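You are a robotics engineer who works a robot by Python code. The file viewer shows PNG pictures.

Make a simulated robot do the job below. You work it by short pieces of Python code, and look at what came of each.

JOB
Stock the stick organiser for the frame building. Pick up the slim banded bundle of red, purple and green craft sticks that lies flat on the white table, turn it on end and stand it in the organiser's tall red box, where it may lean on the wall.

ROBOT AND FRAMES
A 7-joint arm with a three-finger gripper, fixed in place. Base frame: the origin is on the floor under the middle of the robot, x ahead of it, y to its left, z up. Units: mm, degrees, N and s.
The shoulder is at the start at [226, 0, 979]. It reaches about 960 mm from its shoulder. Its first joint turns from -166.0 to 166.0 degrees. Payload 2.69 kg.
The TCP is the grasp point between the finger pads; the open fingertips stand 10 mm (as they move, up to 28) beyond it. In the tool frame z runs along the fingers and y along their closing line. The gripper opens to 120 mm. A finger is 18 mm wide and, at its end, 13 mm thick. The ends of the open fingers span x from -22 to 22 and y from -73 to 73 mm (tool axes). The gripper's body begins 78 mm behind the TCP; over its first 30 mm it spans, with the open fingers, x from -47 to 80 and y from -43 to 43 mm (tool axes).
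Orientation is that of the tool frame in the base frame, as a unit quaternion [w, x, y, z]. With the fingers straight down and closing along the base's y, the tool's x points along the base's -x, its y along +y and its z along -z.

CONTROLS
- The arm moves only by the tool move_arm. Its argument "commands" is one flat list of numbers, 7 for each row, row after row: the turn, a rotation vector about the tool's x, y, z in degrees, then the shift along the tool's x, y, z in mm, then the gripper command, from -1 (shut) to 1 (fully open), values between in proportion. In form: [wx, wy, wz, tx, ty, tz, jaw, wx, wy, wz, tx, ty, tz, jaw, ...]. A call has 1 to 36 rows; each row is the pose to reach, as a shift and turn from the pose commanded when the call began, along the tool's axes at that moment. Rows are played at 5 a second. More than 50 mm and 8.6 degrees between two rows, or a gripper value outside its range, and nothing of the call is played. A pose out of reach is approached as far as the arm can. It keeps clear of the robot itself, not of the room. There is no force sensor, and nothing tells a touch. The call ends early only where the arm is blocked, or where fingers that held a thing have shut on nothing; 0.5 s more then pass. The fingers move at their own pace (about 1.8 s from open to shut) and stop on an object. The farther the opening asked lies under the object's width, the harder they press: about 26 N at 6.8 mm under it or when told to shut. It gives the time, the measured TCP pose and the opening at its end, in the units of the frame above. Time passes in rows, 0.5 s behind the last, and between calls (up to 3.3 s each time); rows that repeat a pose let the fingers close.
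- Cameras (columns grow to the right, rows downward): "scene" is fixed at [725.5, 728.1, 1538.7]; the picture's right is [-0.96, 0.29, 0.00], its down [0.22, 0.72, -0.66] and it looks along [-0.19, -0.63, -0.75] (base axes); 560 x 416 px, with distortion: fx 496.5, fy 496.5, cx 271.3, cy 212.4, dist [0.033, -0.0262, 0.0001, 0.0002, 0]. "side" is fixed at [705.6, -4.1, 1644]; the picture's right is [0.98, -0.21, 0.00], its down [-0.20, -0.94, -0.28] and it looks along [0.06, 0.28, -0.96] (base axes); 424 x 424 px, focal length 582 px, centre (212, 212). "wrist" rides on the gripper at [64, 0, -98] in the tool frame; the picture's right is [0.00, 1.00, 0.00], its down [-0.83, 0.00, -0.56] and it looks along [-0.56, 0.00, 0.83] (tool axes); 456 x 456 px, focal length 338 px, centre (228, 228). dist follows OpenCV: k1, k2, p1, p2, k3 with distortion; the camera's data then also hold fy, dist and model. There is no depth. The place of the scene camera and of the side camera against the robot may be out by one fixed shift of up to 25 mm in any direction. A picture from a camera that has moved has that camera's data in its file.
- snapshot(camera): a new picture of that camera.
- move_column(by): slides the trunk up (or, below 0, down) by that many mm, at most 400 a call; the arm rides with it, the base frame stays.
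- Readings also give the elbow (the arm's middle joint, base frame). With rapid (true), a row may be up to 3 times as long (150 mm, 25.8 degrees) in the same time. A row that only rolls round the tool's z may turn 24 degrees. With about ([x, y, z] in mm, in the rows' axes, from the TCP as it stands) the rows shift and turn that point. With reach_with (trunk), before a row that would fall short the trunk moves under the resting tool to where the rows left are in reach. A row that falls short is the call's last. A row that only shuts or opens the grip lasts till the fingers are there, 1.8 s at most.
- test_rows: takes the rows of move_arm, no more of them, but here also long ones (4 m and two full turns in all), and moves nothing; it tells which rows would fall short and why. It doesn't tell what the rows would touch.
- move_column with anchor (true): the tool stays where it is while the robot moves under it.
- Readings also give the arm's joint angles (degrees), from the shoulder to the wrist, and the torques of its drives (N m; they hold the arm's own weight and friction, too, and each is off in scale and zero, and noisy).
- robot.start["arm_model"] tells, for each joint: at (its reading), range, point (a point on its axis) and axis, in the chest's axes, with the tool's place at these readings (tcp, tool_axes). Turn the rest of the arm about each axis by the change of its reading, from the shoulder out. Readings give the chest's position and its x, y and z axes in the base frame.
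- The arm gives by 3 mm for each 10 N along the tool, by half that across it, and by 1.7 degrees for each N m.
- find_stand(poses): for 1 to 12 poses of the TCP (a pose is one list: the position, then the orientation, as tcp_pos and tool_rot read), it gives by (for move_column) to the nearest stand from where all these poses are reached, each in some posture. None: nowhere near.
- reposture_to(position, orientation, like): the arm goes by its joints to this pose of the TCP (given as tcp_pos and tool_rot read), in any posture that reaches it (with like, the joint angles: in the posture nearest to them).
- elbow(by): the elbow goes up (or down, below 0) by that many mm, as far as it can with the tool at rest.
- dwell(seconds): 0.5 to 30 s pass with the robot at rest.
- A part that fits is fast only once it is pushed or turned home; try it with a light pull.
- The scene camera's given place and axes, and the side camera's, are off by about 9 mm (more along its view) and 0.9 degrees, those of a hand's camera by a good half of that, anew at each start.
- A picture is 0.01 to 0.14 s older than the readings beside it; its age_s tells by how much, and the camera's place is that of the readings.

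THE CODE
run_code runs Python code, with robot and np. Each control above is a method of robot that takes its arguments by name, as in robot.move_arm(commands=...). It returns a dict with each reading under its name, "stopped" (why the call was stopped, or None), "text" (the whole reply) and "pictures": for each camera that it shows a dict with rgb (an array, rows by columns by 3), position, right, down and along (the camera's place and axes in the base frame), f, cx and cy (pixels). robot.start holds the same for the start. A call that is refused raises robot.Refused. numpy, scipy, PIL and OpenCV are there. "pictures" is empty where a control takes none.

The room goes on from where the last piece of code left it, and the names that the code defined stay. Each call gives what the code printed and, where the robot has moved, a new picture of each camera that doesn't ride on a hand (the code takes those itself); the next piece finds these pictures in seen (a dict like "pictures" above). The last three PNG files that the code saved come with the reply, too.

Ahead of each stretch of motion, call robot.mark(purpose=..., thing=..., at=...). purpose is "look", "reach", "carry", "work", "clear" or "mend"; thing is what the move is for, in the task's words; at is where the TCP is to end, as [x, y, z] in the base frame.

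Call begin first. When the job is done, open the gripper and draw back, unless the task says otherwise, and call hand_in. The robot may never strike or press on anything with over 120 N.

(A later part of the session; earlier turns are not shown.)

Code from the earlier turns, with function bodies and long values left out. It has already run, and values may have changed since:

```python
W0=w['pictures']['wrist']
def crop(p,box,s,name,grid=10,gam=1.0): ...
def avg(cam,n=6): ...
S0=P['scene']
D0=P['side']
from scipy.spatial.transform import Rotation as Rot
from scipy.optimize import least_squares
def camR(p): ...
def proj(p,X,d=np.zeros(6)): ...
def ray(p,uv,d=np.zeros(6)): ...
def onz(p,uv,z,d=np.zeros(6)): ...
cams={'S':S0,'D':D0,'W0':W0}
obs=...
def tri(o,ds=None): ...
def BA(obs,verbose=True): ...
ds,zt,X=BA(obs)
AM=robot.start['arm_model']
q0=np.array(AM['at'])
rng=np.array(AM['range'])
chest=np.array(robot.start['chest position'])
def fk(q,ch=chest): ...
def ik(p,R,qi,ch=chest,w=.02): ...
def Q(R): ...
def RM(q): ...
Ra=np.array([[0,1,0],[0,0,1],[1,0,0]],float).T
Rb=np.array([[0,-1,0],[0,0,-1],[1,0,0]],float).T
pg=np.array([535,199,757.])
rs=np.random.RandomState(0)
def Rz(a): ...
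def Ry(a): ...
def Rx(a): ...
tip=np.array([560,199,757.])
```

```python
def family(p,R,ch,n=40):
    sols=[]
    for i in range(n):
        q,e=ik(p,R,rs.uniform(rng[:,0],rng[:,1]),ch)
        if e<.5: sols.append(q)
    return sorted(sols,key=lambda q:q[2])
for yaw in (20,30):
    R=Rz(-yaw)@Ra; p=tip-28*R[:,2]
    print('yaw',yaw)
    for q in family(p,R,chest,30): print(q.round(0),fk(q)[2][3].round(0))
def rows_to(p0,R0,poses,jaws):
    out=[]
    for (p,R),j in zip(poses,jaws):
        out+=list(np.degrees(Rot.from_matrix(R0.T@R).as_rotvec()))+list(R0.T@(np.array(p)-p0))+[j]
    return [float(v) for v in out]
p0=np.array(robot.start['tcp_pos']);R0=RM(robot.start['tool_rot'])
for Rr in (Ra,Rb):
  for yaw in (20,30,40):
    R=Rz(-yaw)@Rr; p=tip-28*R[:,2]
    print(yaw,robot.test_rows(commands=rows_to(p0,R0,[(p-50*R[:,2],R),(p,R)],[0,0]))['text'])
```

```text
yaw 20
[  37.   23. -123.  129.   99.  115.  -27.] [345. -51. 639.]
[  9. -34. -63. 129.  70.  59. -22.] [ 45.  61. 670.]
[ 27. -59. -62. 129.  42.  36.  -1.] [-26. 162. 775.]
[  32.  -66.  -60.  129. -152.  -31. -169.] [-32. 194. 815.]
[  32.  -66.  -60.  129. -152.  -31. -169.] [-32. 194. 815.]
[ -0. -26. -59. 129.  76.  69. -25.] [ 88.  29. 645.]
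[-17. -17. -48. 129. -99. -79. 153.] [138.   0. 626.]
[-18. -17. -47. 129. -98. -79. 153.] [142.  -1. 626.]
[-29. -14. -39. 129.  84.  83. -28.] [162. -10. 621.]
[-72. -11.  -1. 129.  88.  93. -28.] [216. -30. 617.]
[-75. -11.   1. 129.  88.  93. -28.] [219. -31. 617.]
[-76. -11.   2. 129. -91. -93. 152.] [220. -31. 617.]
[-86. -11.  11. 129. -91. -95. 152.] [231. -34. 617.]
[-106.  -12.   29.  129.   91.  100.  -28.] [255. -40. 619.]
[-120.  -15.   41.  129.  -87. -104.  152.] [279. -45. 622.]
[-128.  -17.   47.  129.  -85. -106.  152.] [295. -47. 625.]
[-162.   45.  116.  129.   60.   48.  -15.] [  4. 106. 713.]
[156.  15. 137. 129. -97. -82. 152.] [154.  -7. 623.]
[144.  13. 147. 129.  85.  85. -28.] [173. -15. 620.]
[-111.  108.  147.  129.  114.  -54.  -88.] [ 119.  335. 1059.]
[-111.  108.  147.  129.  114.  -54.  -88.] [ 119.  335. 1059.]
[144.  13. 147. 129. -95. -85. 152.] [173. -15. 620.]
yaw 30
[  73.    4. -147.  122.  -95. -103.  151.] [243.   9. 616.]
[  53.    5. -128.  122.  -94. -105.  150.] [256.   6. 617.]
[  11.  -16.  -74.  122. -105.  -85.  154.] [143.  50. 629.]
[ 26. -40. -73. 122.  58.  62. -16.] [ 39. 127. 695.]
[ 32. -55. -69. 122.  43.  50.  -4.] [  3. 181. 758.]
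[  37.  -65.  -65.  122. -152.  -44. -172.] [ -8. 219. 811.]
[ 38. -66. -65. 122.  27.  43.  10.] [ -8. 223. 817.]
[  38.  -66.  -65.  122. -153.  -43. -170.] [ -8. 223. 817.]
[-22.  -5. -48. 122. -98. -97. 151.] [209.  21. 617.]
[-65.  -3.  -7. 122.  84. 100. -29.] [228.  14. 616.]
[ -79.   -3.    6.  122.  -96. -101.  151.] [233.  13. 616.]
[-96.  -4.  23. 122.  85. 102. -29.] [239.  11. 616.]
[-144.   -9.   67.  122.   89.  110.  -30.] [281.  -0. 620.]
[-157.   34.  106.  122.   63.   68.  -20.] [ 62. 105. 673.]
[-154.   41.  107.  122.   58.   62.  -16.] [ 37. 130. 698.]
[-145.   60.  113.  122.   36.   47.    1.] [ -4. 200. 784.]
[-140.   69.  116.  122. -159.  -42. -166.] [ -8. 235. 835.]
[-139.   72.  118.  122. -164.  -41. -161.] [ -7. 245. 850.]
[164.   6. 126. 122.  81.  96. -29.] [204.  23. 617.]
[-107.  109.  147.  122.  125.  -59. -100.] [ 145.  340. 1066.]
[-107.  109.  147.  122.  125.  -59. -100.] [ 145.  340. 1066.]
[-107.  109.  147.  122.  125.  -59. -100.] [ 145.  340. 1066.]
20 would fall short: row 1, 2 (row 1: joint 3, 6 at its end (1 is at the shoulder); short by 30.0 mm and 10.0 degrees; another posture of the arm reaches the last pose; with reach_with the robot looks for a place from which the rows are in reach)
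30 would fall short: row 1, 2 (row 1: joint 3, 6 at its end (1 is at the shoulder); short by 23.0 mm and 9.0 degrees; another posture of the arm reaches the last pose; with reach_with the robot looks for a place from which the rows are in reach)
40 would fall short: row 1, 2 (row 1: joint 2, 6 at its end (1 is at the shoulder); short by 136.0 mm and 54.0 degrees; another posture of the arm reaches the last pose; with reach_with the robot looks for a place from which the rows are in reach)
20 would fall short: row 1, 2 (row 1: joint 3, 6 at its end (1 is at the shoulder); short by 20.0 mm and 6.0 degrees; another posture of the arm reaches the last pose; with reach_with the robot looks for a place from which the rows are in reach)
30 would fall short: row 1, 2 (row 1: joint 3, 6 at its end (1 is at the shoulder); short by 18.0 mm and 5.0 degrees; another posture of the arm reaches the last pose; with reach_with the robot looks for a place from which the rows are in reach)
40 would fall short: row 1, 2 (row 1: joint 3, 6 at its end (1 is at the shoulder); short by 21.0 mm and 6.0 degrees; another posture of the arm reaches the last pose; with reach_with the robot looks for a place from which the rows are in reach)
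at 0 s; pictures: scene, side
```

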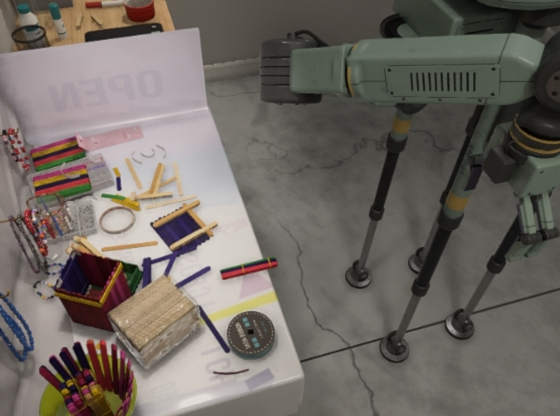

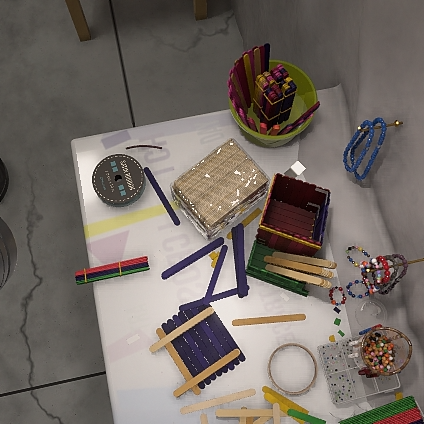

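```python
def Rpick(th): return Ry(-(90-th))@R0
def Rplace(phi,yaw=-30): return Rz(yaw)@Ry(-phi)@R0@Rz(180)
for th in (40,45,50,55):
    R=Rpick(th); tp=np.array([566,199,751.]); p=tp-28*R[:,2]
    Rp=Rplace(th-6); pp=np.array([877,208,845.])-28*Rp[:,2]
    print('theta',th,R[:,2],Rp@R.T@[1,0,0])
    for dz in (0,-60,-120,-180,-240):
        ch=chest+[0,0,dz]
        q1,e1=ik(p-45*R[:,2],R,q0,ch); q2,e2=ik(p,R,q1,ch); q3,e3=ik(p+[10,0,60],R,q2,ch)
        res=[]
        for sg in (1,-1):
            q4,e4=ik(pp+[0,0,140],Rp,q3+[0,0,0,0,0,0,sg*170],ch); q5,e5=ik(pp,Rp,q4,ch); res.append((q4.round(0),round(e4),round(e5)))
        print(dz,round(e1),round(e2),round(e3),q1.round(0),q2.round(0),res[0])
    print(robot.test_rows(commands=rows_to(p0,R0,[(p-45*R[:,2],R),(p,R),(p+[10,0,60],R)],[0,0,0]))['text'])
```

```text
theta 40 [ 0.77  0.   -0.64] [-0.09  0.05 -0.99]
0 33 17 17 [   3.  119. -106.  147. -112.  100.  -34.] [   7.  117. -114.  147. -124.   95.  -35.] (array([  8., 118., -93.,  68., -97.,  96.,  87.]), 0, 0)
-60 32 22 11 [  13.  124.  -90.  147. -101.   99.  -43.] [  15.  123.  -99.  147. -112.   93.  -43.] (array([   5.,  119.,  -88.,   60., -100.,  102.,   80.]), 0, 0)
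-120 20 15 0 [ 21. 122. -74. 147. -95. 104. -52.] [  24.  123.  -83.  147. -104.   96.  -53.] (array([  -1.,  121.,  -85.,   47., -105.,  107.,   71.]), 0, 0)
-180 1 0 0 [ 23. 114. -60. 147. -93. 115. -59.] [  26.  111.  -67.  147. -103.  110.  -62.] (array([ -15.,  123.,  -81.,   23., -117.,  109.,   57.]), 0, 0)
-240 0 0 0 [ 26. 118. -51. 141. -87. 115. -66.] [ 29. 115. -57. 142. -95. 111. -69.] (array([ -23.,  124.,  -42.,   12., -164.,  108.,   46.]), 23, 0)
would fall short: row 1, 2, 3 (row 1: joint 4 at its end (1 is at the shoulder); short by 94.0 mm and 12.0 degrees; the last pose is in reach with the trunk moved by -150.0 mm; with reach_with the robot looks for a place from which the rows are in reach)
theta 45 [ 0.71  0.   -0.71] [-0.09  0.05 -0.99]
0 28 13 10 [  11.  118. -100.  147. -109.   96.  -41.] [  14.  116. -108.  147. -121.   92.  -42.] (array([   9.,  118.,  -94.,   73., -101.,   96.,   90.]), 0, 0)
-60 23 14 2 [  19.  120.  -84.  147. -100.   98.  -49.] [  21.  120.  -93.  147. -110.   92.  -50.] (array([   6.,  120.,  -89.,   65., -103.,  101.,   83.]), 0, 0)
-120 9 6 0 [ 24. 114. -69. 147. -95. 107. -57.] [  27.  113.  -77.  147. -104.  101.  -59.] (array([   2.,  120.,  -83.,   54., -109.,  106.,   75.]), 0, 0)
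-180 0 0 0 [ 24. 111. -57. 144. -91. 115. -63.] [ 27. 108. -64. 144. -99. 111. -66.] (array([  -7.,  123.,  -81.,   38., -116.,  109.,   64.]), 0, 0)
-240 0 0 0 [ 27. 117. -50. 137. -84. 115. -69.] [ 29. 113. -56. 138. -92. 111. -71.] (array([ -25.,  124.,  -48.,   12., -163.,  107.,   46.]), 11, 41)
would fall short: row 1, 2, 3 (row 1: joint 4 at its end (1 is at the shoulder); short by 81.0 mm and 10.0 degrees; the last pose is in reach with the trunk moved by -100.0 mm; with reach_with the robot looks for a place from which the rows are in reach)
theta 50 [ 0.64  0.   -0.77] [-0.09  0.05 -0.99]
0 20 6 1 [  18.  115.  -94.  147. -107.   93.  -48.] [  20.  113. -103.  147. -119.   89.  -48.] (array([   9.,  118.,  -94.,   76., -106.,   96.,   93.]), 0, 0)
-60 12 5 0 [ 24. 114. -79. 147. -99.  99. -55.] [  26.  113.  -88.  147. -109.   94.  -56.] (array([   7.,  119.,  -89.,   70., -108.,  101.,   86.]), 0, 0)
-120 0 0 0 [ 25. 108. -65. 146. -94. 110. -61.] [  27.  105.  -73.  146. -103.  106.  -64.] (array([   3.,  119.,  -82.,   60., -113.,  106.,   78.]), 0, 0)
-180 0 0 0 [ 25. 109. -56. 141. -88. 115. -66.] [ 27. 106. -62. 141. -96. 111. -69.] (array([  -3.,  123.,  -82.,   47., -116.,  108.,   69.]), 0, 0)
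-240 0 0 0 [ 27. 115. -49. 133. -82. 115. -72.] [ 29. 112. -55. 135. -88. 112. -74.] (array([ -22.,  124.,  -64.,   16., -147.,  107.,   50.]), 1, 0)
would fall short: row 1, 2, 3 (row 1: joint 4 at its end (1 is at the shoulder); short by 59.0 mm and 6.0 degrees; the last pose is in reach with the trunk moved by -50.0 mm; with reach_with the robot looks for a place from which the rows are in reach)
theta 55 [ 0.57  0.   -0.82] [-0.09  0.05 -0.99]
0 9 0 0 [  24.  112.  -90.  147. -105.   92.  -54.] [  25.  109.  -98.  147. -116.   89.  -55.] (array([   9.,  117.,  -95.,   80., -111.,   97.,   96.]), 0, 0)
-60 0 0 0 [ 27. 107. -75. 147. -98. 101. -60.] [  28.  105.  -84.  146. -107.   98.  -62.] (array([   8.,  118.,  -88.,   74., -114.,  103.,   89.]), 0, 0)
-120 0 0 0 [ 26. 105. -63. 143. -91. 110. -65.] [  28.  102.  -71.  143. -100.  106.  -68.] (array([   5.,  119.,  -83.,   66., -116.,  106.,   81.]), 0, 0)
-180 0 0 0 [ 25. 107. -54. 137. -85. 115. -69.] [ 27. 104. -61. 138. -92. 112. -72.] (array([  -1.,  123.,  -83.,   54., -118.,  107.,   73.]), 0, 0)
-240 0 0 0 [ 27. 114. -49. 130. -79. 115. -74.] [ 28. 110. -54. 132. -85. 112. -76.] (array([ -11.,  124.,  -76.,   35., -131.,  108.,   59.]), 0, 0)
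would fall short: row 1 (row 1: joint 4 at its end (1 is at the shoulder); short by 35.0 mm and 3.0 degrees; another posture of the arm reaches the last pose; with reach_with the robot looks for a place from which the rows are in reach)
at 0 s; pictures: scene, side
```

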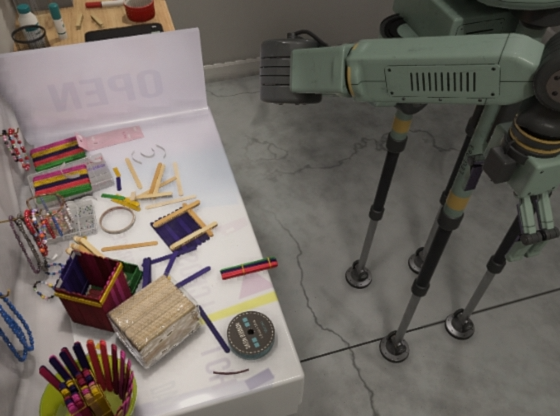

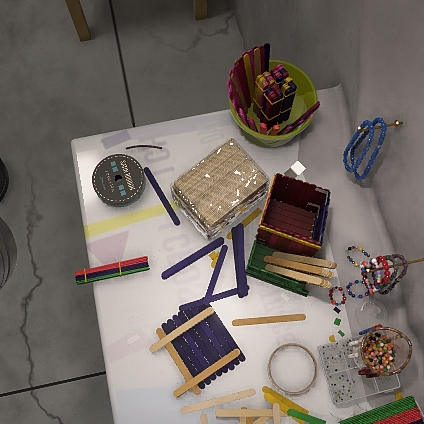

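```python
b=onz(S0,(208,108),750,ds['S']); b2=onz(S0,(40,140),750,ds['S']); print('sign base',b,b2)
o,v=ray(S0,(199,28),ds['S']); print('sign top',o+v*(b[1]-o[1])/v[1])
for dz in (-170,-190,-210):
  ch=chest+[0,0,dz]; R=Rpick(45); p=tp-28*R[:,2]; q=q0.copy()
  ps=p0+[0,0,dz]; pre=p+[-25,0,50]
  print(dz)
  for i,s in enumerate(np.linspace(0,1,21)):
    q,e=ik(ps+(pre-ps)*s,Rpick(90-45*s),q,ch)
    if i%5==0: print(q.round(0),round(e),fk(q,ch)[2][3].round(0),fk(q,ch)[2][5].round(0))
  q,e=ik(p,R,q,ch);print(q.round(0),round(e),fk(q,ch)[2][3].round(0))
crop(S0,(0,0,560,416),2,'a.png',grid=50)
crop(D0,(212,30,424,424),3,'b.png',grid=20)
```

```text
sign base [ 567.91 -325.32  750.  ] [ 985.81 -316.22  750.  ]
sign top [ 567.97 -325.32  972.09]
-170
[-21. 113. -63. 105. -59. 107. -44.] 0 [518. 144. 965.] [ 295.  400. 1090.]
[-11. 114. -61. 114. -63. 112. -46.] 0 [535.  91. 972.] [ 306.  350. 1077.]
[ -0. 114. -58. 124. -69. 115. -50.] 0 [546.  31. 973.] [ 318.  300. 1055.]
[ 12. 115. -57. 134. -77. 115. -57.] 0 [545. -40. 974.] [ 334.  249. 1025.]
[ 25. 111. -56. 143. -91. 115. -65.] 0 [ 536. -112.  957.] [355. 199. 987.]
[  27.  108.  -66.  145. -100.  110.  -65.] 0 [ 543. -124.  932.]
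-190
[-21. 113. -63. 105. -59. 107. -44.] 0 [518. 144. 945.] [ 295.  400. 1070.]
[-11. 115. -60. 114. -63. 112. -46.] 0 [534.  91. 954.] [ 306.  350. 1062.]
[  0. 116. -57. 123. -68. 115. -51.] 0 [543.  29. 961.] [ 318.  300. 1045.]
[ 13. 116. -55. 132. -76. 115. -58.] 0 [539. -44. 965.] [ 334.  249. 1020.]
[ 26. 113. -54. 140. -89. 115. -67.] 0 [ 530. -115.  947.] [355. 199. 987.]
[ 27. 109. -63. 143. -98. 111. -67.] 0 [ 538. -126.  922.]
-210
[-21. 113. -63. 105. -59. 107. -44.] 0 [518. 144. 925.] [ 295.  400. 1050.]
[-11. 115. -60. 113. -62. 113. -47.] 0 [533.  91. 936.] [ 306.  350. 1047.]
[  1. 117. -57. 122. -67. 115. -52.] 0 [538.  26. 948.] [ 318.  300. 1035.]
[ 14. 118. -54. 130. -75. 115. -60.] 0 [532. -47. 954.] [ 334.  249. 1015.]
[ 26. 115. -51. 138. -87. 115. -69.] 0 [ 523. -117.  938.] [355. 199. 987.]
[ 28. 111. -60. 142. -95. 111. -69.] 0 [ 532. -128.  913.]
at 0 s; pictures: a.png, b.png
```

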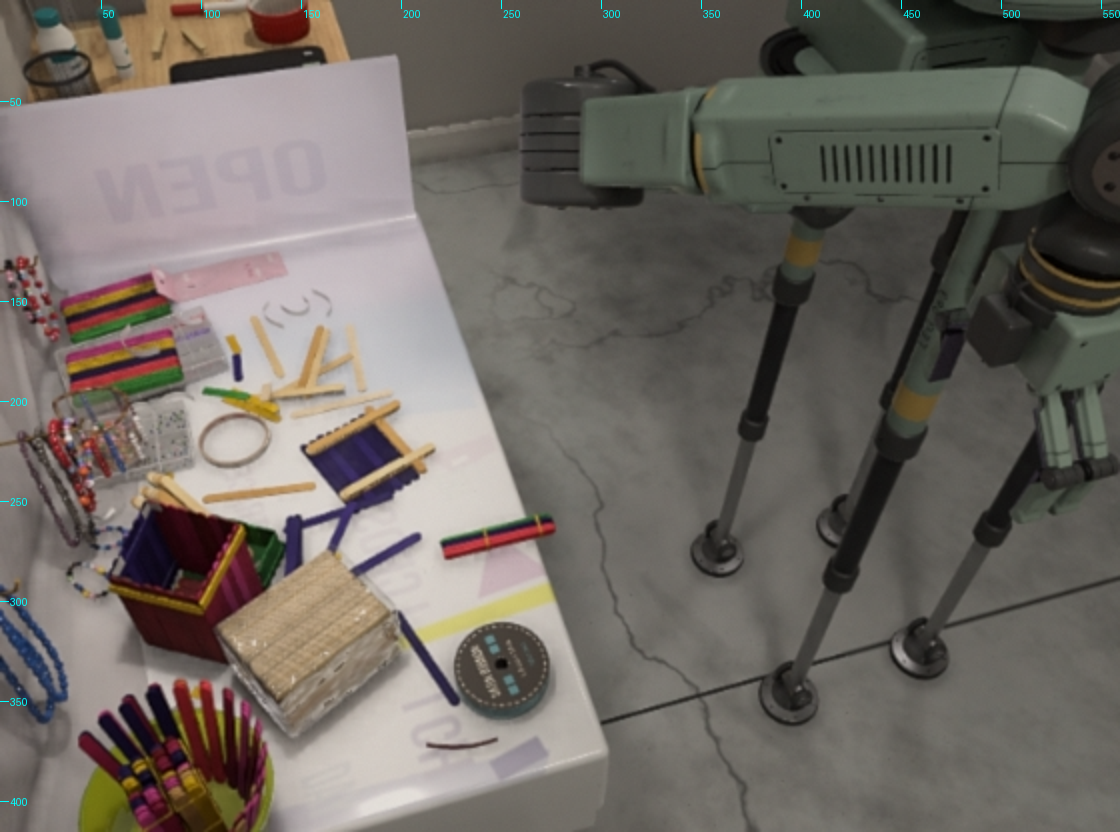

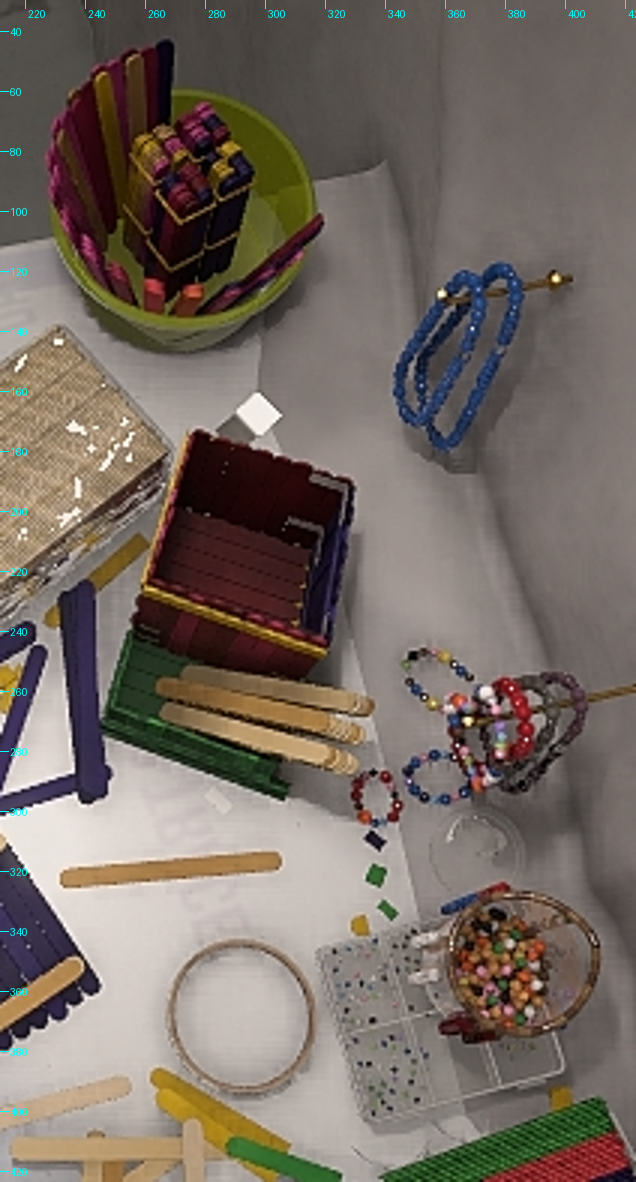

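```python
Rg=Rpick(45); pg=np.array([565,199,751.])-28*Rg[:,2]
robot.mark(purpose='reach',thing='banded bundle of craft sticks',at=[float(v) for v in pg])
r=robot.move_column(by=-190); print(r['text'])
pc=np.array(r['tcp_pos']);Rc=RM(r['tool_rot'])
pre=pg+[-22,0,45]
def slerp(A,B,s): return A@Rot.from_rotvec(Rot.from_matrix(A.T@B).as_rotvec()*s).as_matrix()
Rp=Rplace(39); pp=np.array([877,208,845.])-28*Rp[:,2]
print(np.degrees(Rot.from_matrix(Rg.T@Rp).as_rotvec()))
poses=[(pre,Rg),(pg,Rg),(pg+[10,0,80],Rg),(np.array([700,210,960]),slerp(Rg,Rp,.5)),(pp+[0,0,140],Rp),(pp,Rp)]
print(robot.test_rows(commands=rows_to(pc,Rc,poses,[0]*6))['text'])
W1=robot.snapshot(camera='wrist')['pictures']['wrist']; crop(W1,(0,0,456,456),2,'a.png',grid=50)
```

```text
t: 3.0
tcp_pos: [294.5, 399.2, 834.7]
tool_rot: [0.0, 0.0, 1.0, 0.0]
width: 120.1
joint angles: [-20.7, 113.5, -63.3, 104.9, -59.0, 107.2, -44.0]
joint torques: [1.56, 13.35, 8.29, -3.0, -0.23, -0.05, 0.09]
elbow: [519.0, 140.3, 947.9]
trunk travel left (down, up): [-366.0, 247.0]
chest position: [125.3, -0.2, 788.0]
chest axes: [[1.0, 0.0, 0.0], [0.0, 1.0, 0.0], [0.0, 0.0, 1.0]]
[  -8.13   27.85 -155.13]
would fall short: row 4, 5, 6 (row 4: joint 7 at its end (1 is at the shoulder); short by 23.0 mm and 10.0 degrees; another posture of the arm reaches the last pose; with reach_with the robot looks for a place from which the rows are in reach)
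at 3 s; pictures: scene, side, a.png
```

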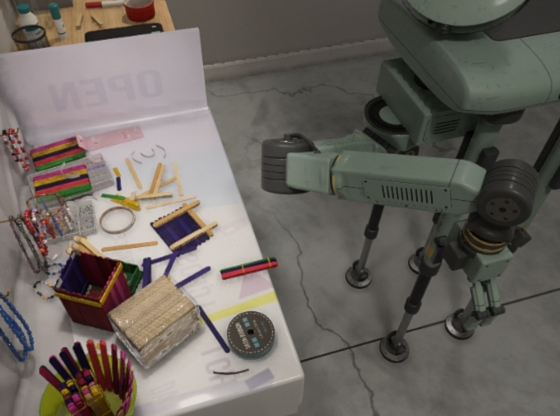

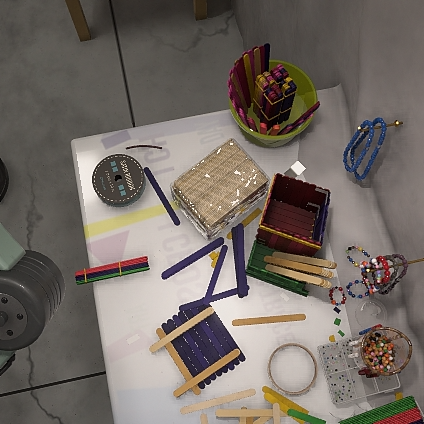

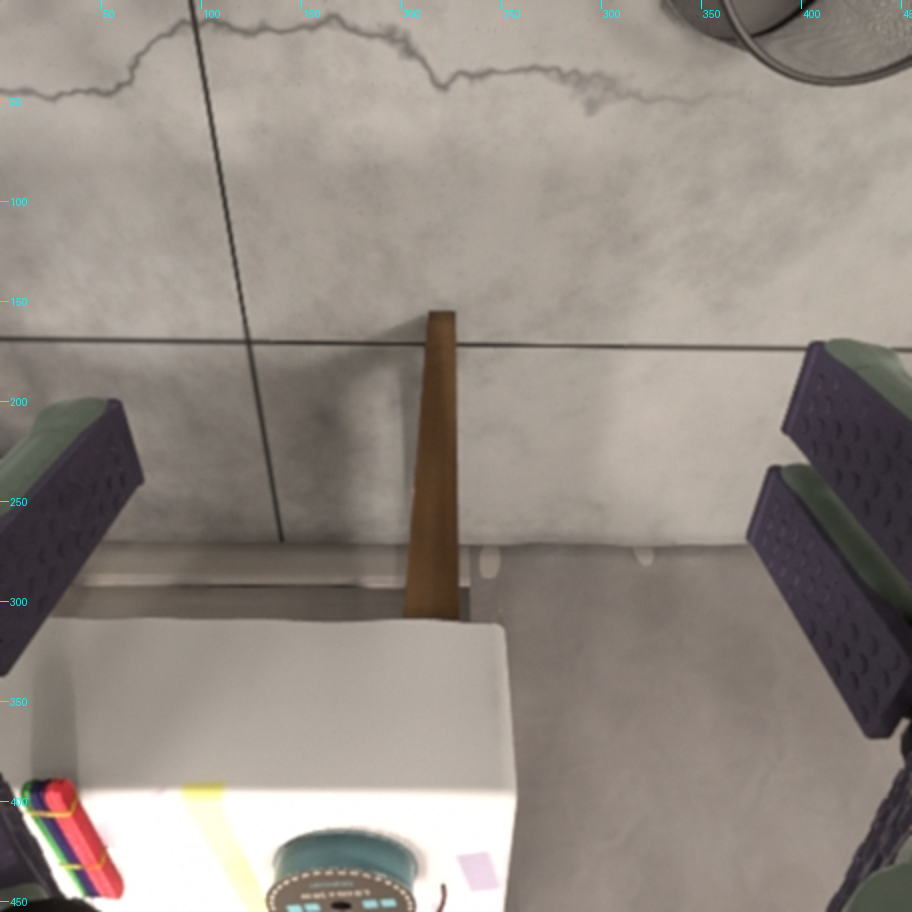

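```python
crop(W1,(0,380,130,456),9,'a.png'); crop(W1,(130,380,270,456),8,'b.png')
def Rcarry(s,th=45,phi=39,yaw=-30):
    return Rz(yaw*s)@Ry(-((90-th)*(1-s)+phi*s))@R0@Rz(180*s)
poses=[(pre,Rg),(pg,Rg),(pg+[10,0,80],Rg),(np.array([620,210,920]),Rcarry(.25)),(np.array([700,210,960]),Rcarry(.5)),(np.array([760,210,990]),Rcarry(.75)),(pp+[0,0,140],Rp),(pp,Rp)]
print(robot.test_rows(commands=rows_to(pc,Rc,poses,[0]*8))['text'])
for s in (0,.25,.5,.75,1): print(Rcarry(s)@Rg.T@[1,0,0])
```

```text
would fall short: row 7, 8 (row 7: joint 2, 6 at its end (1 is at the shoulder); short by 61.0 mm and 182.0 degrees; another posture of the arm reaches the last pose; with reach_with the robot looks for a place from which the rows are in reach)
[1. 0. 0.]
[ 0.78 -0.61 -0.17]
[ 0.27 -0.81 -0.53]
[-0.12 -0.49 -0.86]
[-0.09  0.05 -0.99]
at 3 s; pictures: scene, side, a.png, b.png
```

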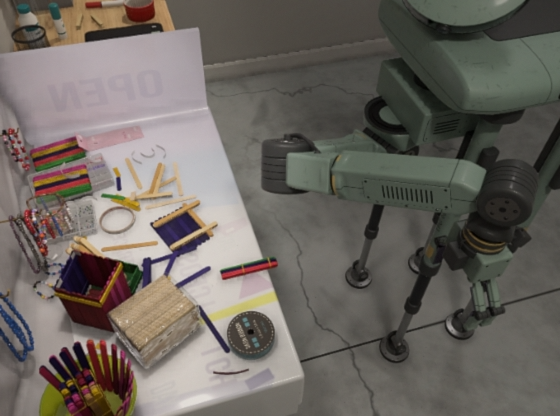

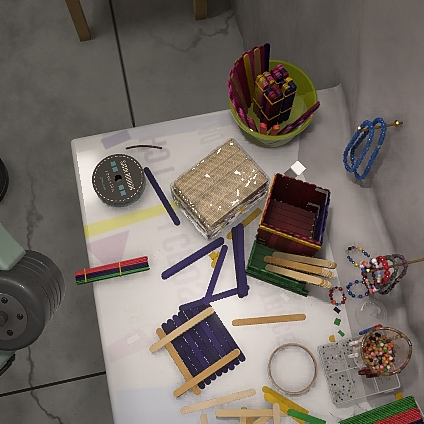

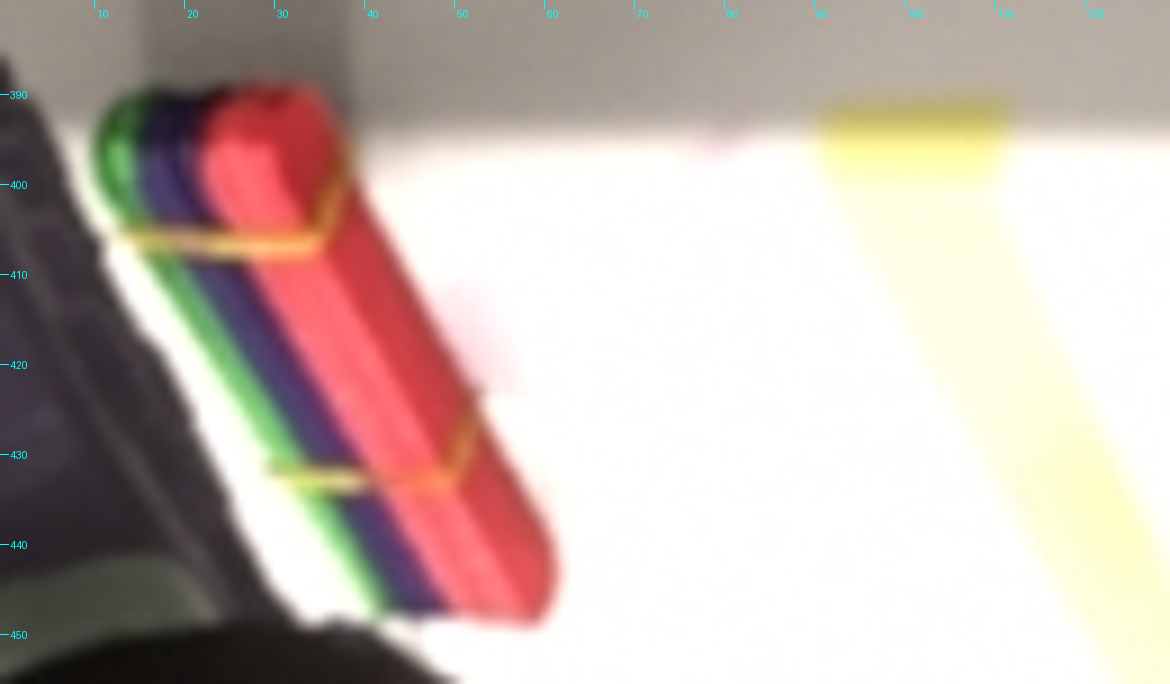

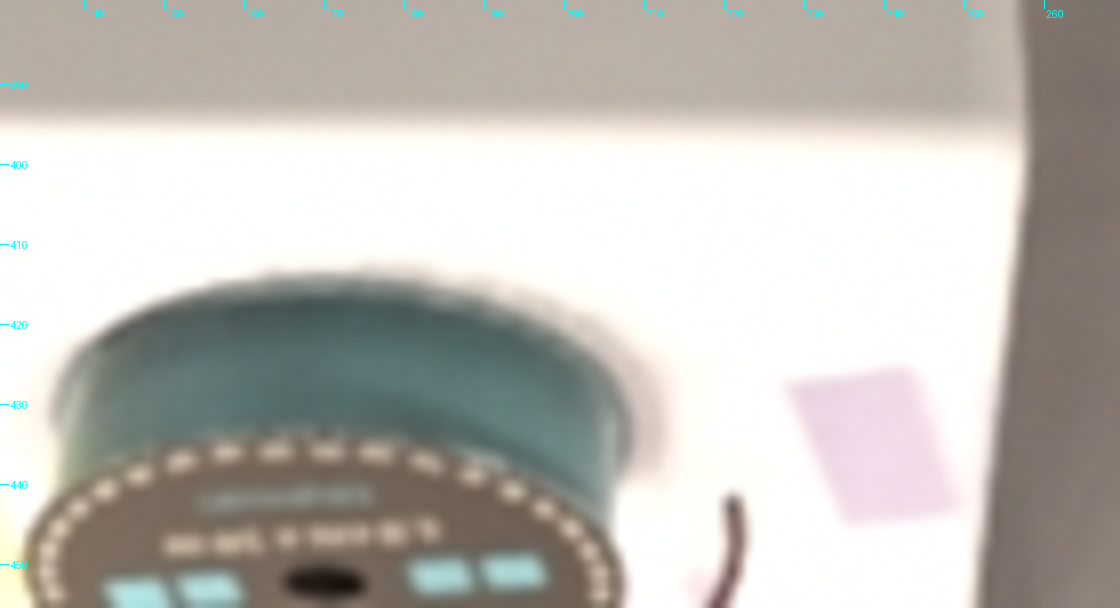

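```python
cams['W1']=W1
obs['reel']['W1']=(170,452.4); obs['t_wire1']['W1']=(221.1,441.8)
obs['band1']['W1']=(22,406.6); obs['band2']['W1']=(37.3,432.7)
ds,zt,X=BA(obs)
def rows_to(p0,R0,poses,jaws):
    out=[];prev=np.zeros(3)
    for (p,R),j in zip(poses,jaws):
        v=np.degrees(Rot.from_matrix(R0.T@R).as_rotvec()); n=np.linalg.norm(v)
        if n>1e-6:
            v2=v*(1-360/n)
            if np.linalg.norm(v2-prev)<np.linalg.norm(v-prev): v=v2
        prev=v
        out+=list(v)+list(R0.T@(np.array(p)-p0))+[j]
    return [float(v) for v in out]
print(robot.test_rows(commands=rows_to(pc,Rc,poses,[0]*8))['text'])
```

```text
cost 15.730827922083499 {'S': array([ -7.55,   5.23, -32.51,  -0.05,   0.46,   0.32]), 'D': array([14.22, -7.98,  0.5 , -0.15,  0.55,  0.18]), 'W': array([-0.47, -0.77,  0.01, -0.08,  0.37,  0.02])} table 737.0917608834909 3.8588988206731467
reel [649.3  339.74 758.83] [3.89 3.16 3.69] {'S': [0.1, -0.0], 'D': [0.0, -0.3], 'W0': [0.2, 0.2], 'W1': [-0.3, -0.2]}
t_wire1 [669.44 396.66 739.08] [3.95 3.2  3.75] {'S': [-0.1, -0.0], 'D': [-0.1, -0.2], 'W0': [0.3, 0.1], 'W1': [-0.3, -0.1]}
t_wire2 [728.48 383.85 739.67] [4.12 3.41 3.9 ] {'S': [-0.1, -0.0], 'D': [0.2, -0.1], 'W0': [0.0, -0.5]}
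t_purp [690.66 171.29 739.33] [4.15 3.53 3.88] {'S': [-0.1, 0.1], 'D': [-0.0, 0.0], 'W0': [-0.1, -0.1]}
band1 [571.02 196.16 749.83] [3.8  3.16 3.64] {'S': [0.2, 0.3], 'D': [0.2, 0.1], 'W0': [0.2, -0.3], 'W1': [-0.2, 0.2]}
band2 [625.53 194.88 749.36] [3.93 3.28 3.68] {'S': [0.0, -0.1], 'D': [0.1, 0.1], 'W0': [0.3, -0.3], 'W1': [-0.1, 0.2]}
t_l1 [781.19  76.92 738.61] [4.56 3.95 3.94] {'S': [-0.5, 0.1], 'D': [-0.3, -0.4], 'W0': [-0.5, 0.1]}
t_l2 [886.52  62.38 738.76] [4.95 4.26 4.  ] {'S': [0.1, 0.4], 'D': [-0.1, 0.0], 'W0': [-0.3, 0.4]}
boxA [839.93 192.7  847.81] [4.65 3.99 4.26] {'S': [-0.4, 0.7], 'D': [-0.5, 0.1], 'W0': [-0.5, 0.2]}
boxB [880.01 262.46 847.3 ] [4.73 4.03 4.31] {'S': [-0.1, 0.0], 'D': [-0.0, -0.5], 'W0': [-0.5, -0.3]}
boxC [948.86 219.61 855.02] [5.02 4.36 5.14] {'S': [-0.5, 0.0], 'D': [-0.5, 0.1]}
boxD [916.21 146.28 854.97] [4.97 4.35 5.2 ] {'S': [-0.4, 0.0], 'D': [-0.4, 0.1]}
pack [772.33 214.96 814.94] [4.44 3.79 4.22] {'S': [0.6, -0.3], 'D': [0.7, -0.7], 'W0': [-0.4, -0.4]}
f1 [749.45 101.73 745.51] [4.41 3.81 4.01] {'S': [0.0, -0.7], 'D': [-0.2, 0.7], 'W0': [1.2, 0.3]}
f2 [774.49  32.75 744.41] [4.6  4.04 4.08] {'S': [0.0, -0.2], 'D': [-0.1, 0.2], 'W0': [0.3, 0.1]}
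f3 [651.2   65.07 741.5 ] [4.21 3.75 4.44] {'S': [0.3, -0.1], 'D': [0.2, -0.0]}
f4 [673.88  -5.87 743.29] [4.38 4.01 4.6 ] {'S': [0.3, -0.1], 'D': [0.2, -0.0]}
every row is in reach
at 3 s; pictures: scene, side
```

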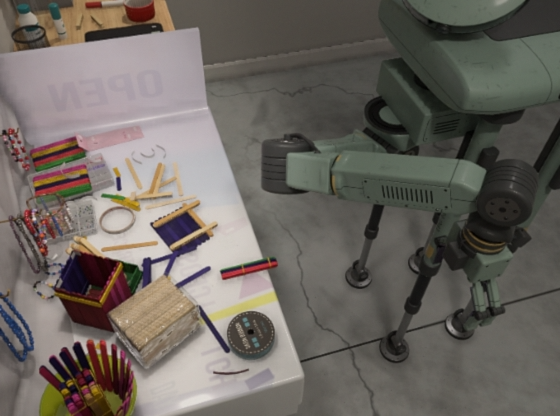

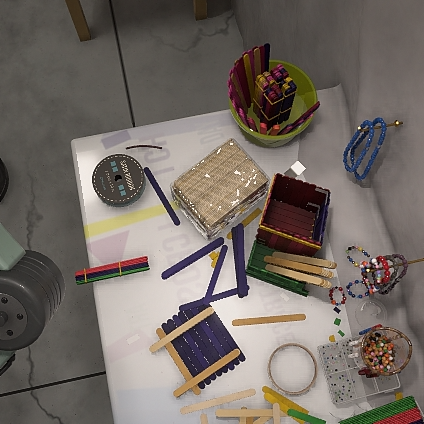

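```python
def ease(n): 
    t=np.arange(1,n+1)/n; return t*t*(3-2*t)
def jaw(w): return w/60.-1
def go(poses,jaws):
    global pc,Rc,r
    r=robot.move_arm(commands=rows_to(pc,Rc,poses,jaws)); print(r['text'])
    pc,Rc=np.array(poses[-1][0],float),poses[-1][1]
    print('err',np.array(r['tcp_pos'])-pc,np.degrees(Rot.from_matrix(RM(r['tool_rot'])@Rc.T).as_rotvec()))
    return r
pre=np.array([524,197,808.])
ss=ease(12)
poses=[(pc+(pre-pc)*s,Rpick(90-45*s)) for s in ss]; jw=[jaw(120-80*s) for s in ss]
t=robot.test_rows(commands=rows_to(pc,Rc,poses,jw))['text'];print(t)
if t.startswith('every'):
    robot.mark(purpose='reach',thing='banded bundle of craft sticks',at=[552.,197.,762.])
    go(poses,jw)
    r2=robot.snapshot(camera='wrist');W2=r2['pictures']['wrist']; crop(W2,(0,0,456,456),2,'a.png',grid=50)
```

```text
every row is in reach
t: 5.7
tcp_pos: [525.5, 198.2, 808.6]
tool_rot: [0.383, -0.002, 0.924, 0.001]
width: 39.4
joint angles: [28.6, 115.2, -56.4, 142.0, -89.3, 109.8, -66.4]
joint torques: [1.06, 9.83, 6.3, -4.59, -1.21, 0.55, 0.11]
elbow: [519.1, -127.8, 960.1]
joints allow a turn about the tool's z of: [230.0, -100.0]
trunk travel left (down, up): [-366.0, 247.0]
chest position: [126.8, -0.3, 790.3]
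chest axes: [[1.0, 0.0, 0.0001], [0.0, 1.0, 0.0], [-0.0001, 0.0, 1.0]]
err [1.5 1.2 0.6] [ 0.02 -0.03  0.26]
at 6 s; pictures: scene, side, a.png
```

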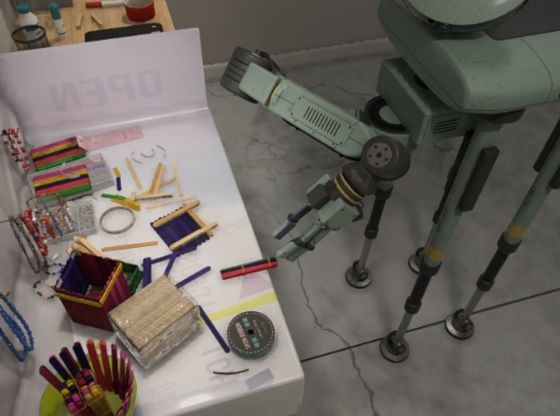

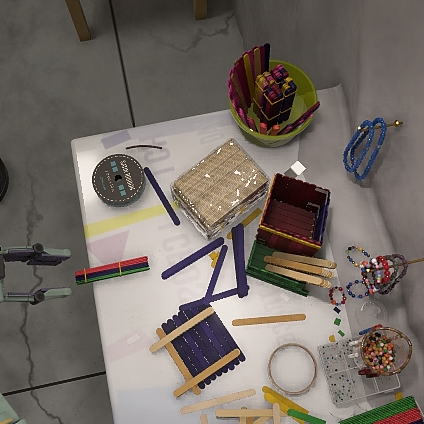

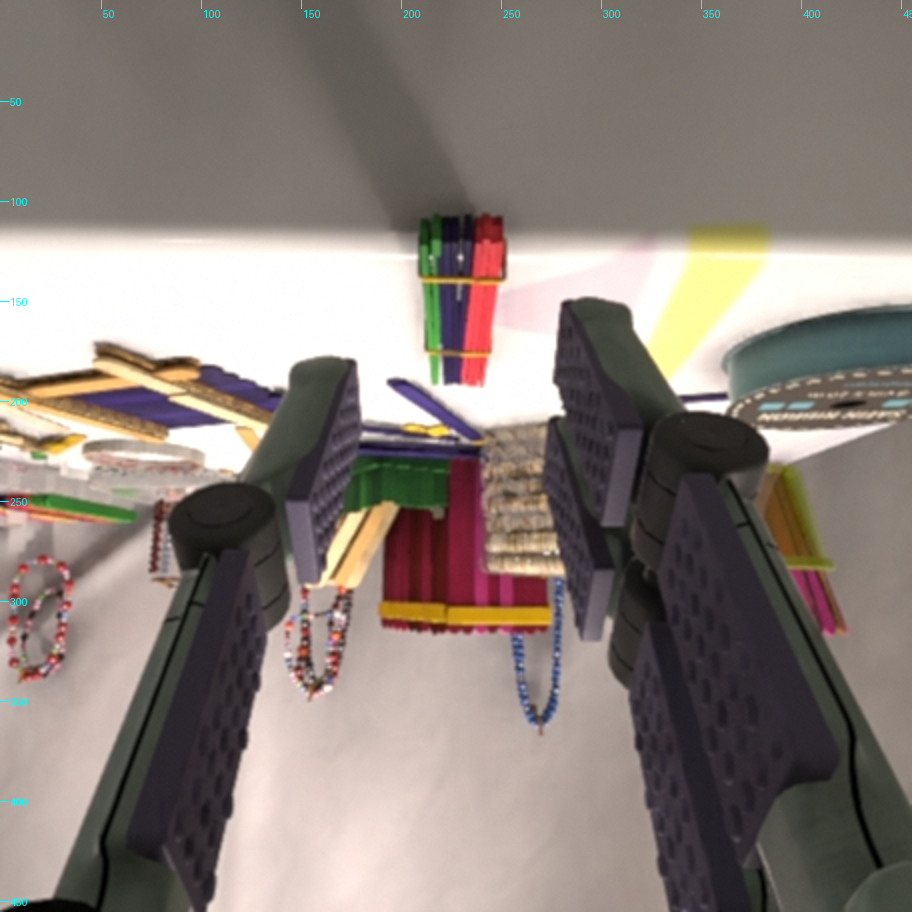

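```python
S2=seen['scene'];D2=seen['side']
crop(W2,(130,95,330,330),5,'a.png',gam=.8); crop(D2,(0,230,160,320),7,'b.png',gam=.8); crop(S2,(210,180,350,290),8,'c.png',gam=.8)
print({a:b for a,b in W2.items() if a!='rgb'}, r2.get('tcp_pos'), r2.get('tool_rot'))
for Wx,p_,R_ in ((W0,p0,R0),(W1,np.array([294.5, 399.2, 834.7]),R0),(W2,np.array(r['tcp_pos']),RM(r['tool_rot']))):
    print(R_.T@(Wx['position']-p_),(R_.T@camR(Wx)).round(4).tolist())
```

```text
{'position': array([409.4, 199.2, 831.6]), 'right': array([-0.01,  1.  , -0.  ]), 'down': array([0.19, 0.  , 0.98]), 'along': array([ 0.98,  0.  , -0.19]), 'f': 338.3, 'cx': 228.0, 'cy': 228.0, 'age_s': 0.041} None None
[ 63.9  -0.7 -98.1] [[0.0034, -0.8308, -0.5566], [1.0, 0.0026, 0.0022], [-0.0004, -0.5566, 0.8308]]
[ 65.3   1.5 -99.2] [[0.005, -0.831, -0.5562], [1.0, 0.0047, 0.0019], [0.0011, -0.5562, 0.831]]
[ 65.78   1.53 -98.39] [[0.0033, -0.8316, -0.5554], [1.0, 0.004, 0.0], [0.0022, -0.5554, 0.8316]]
at 6 s; pictures: a.png, b.png, c.png
```

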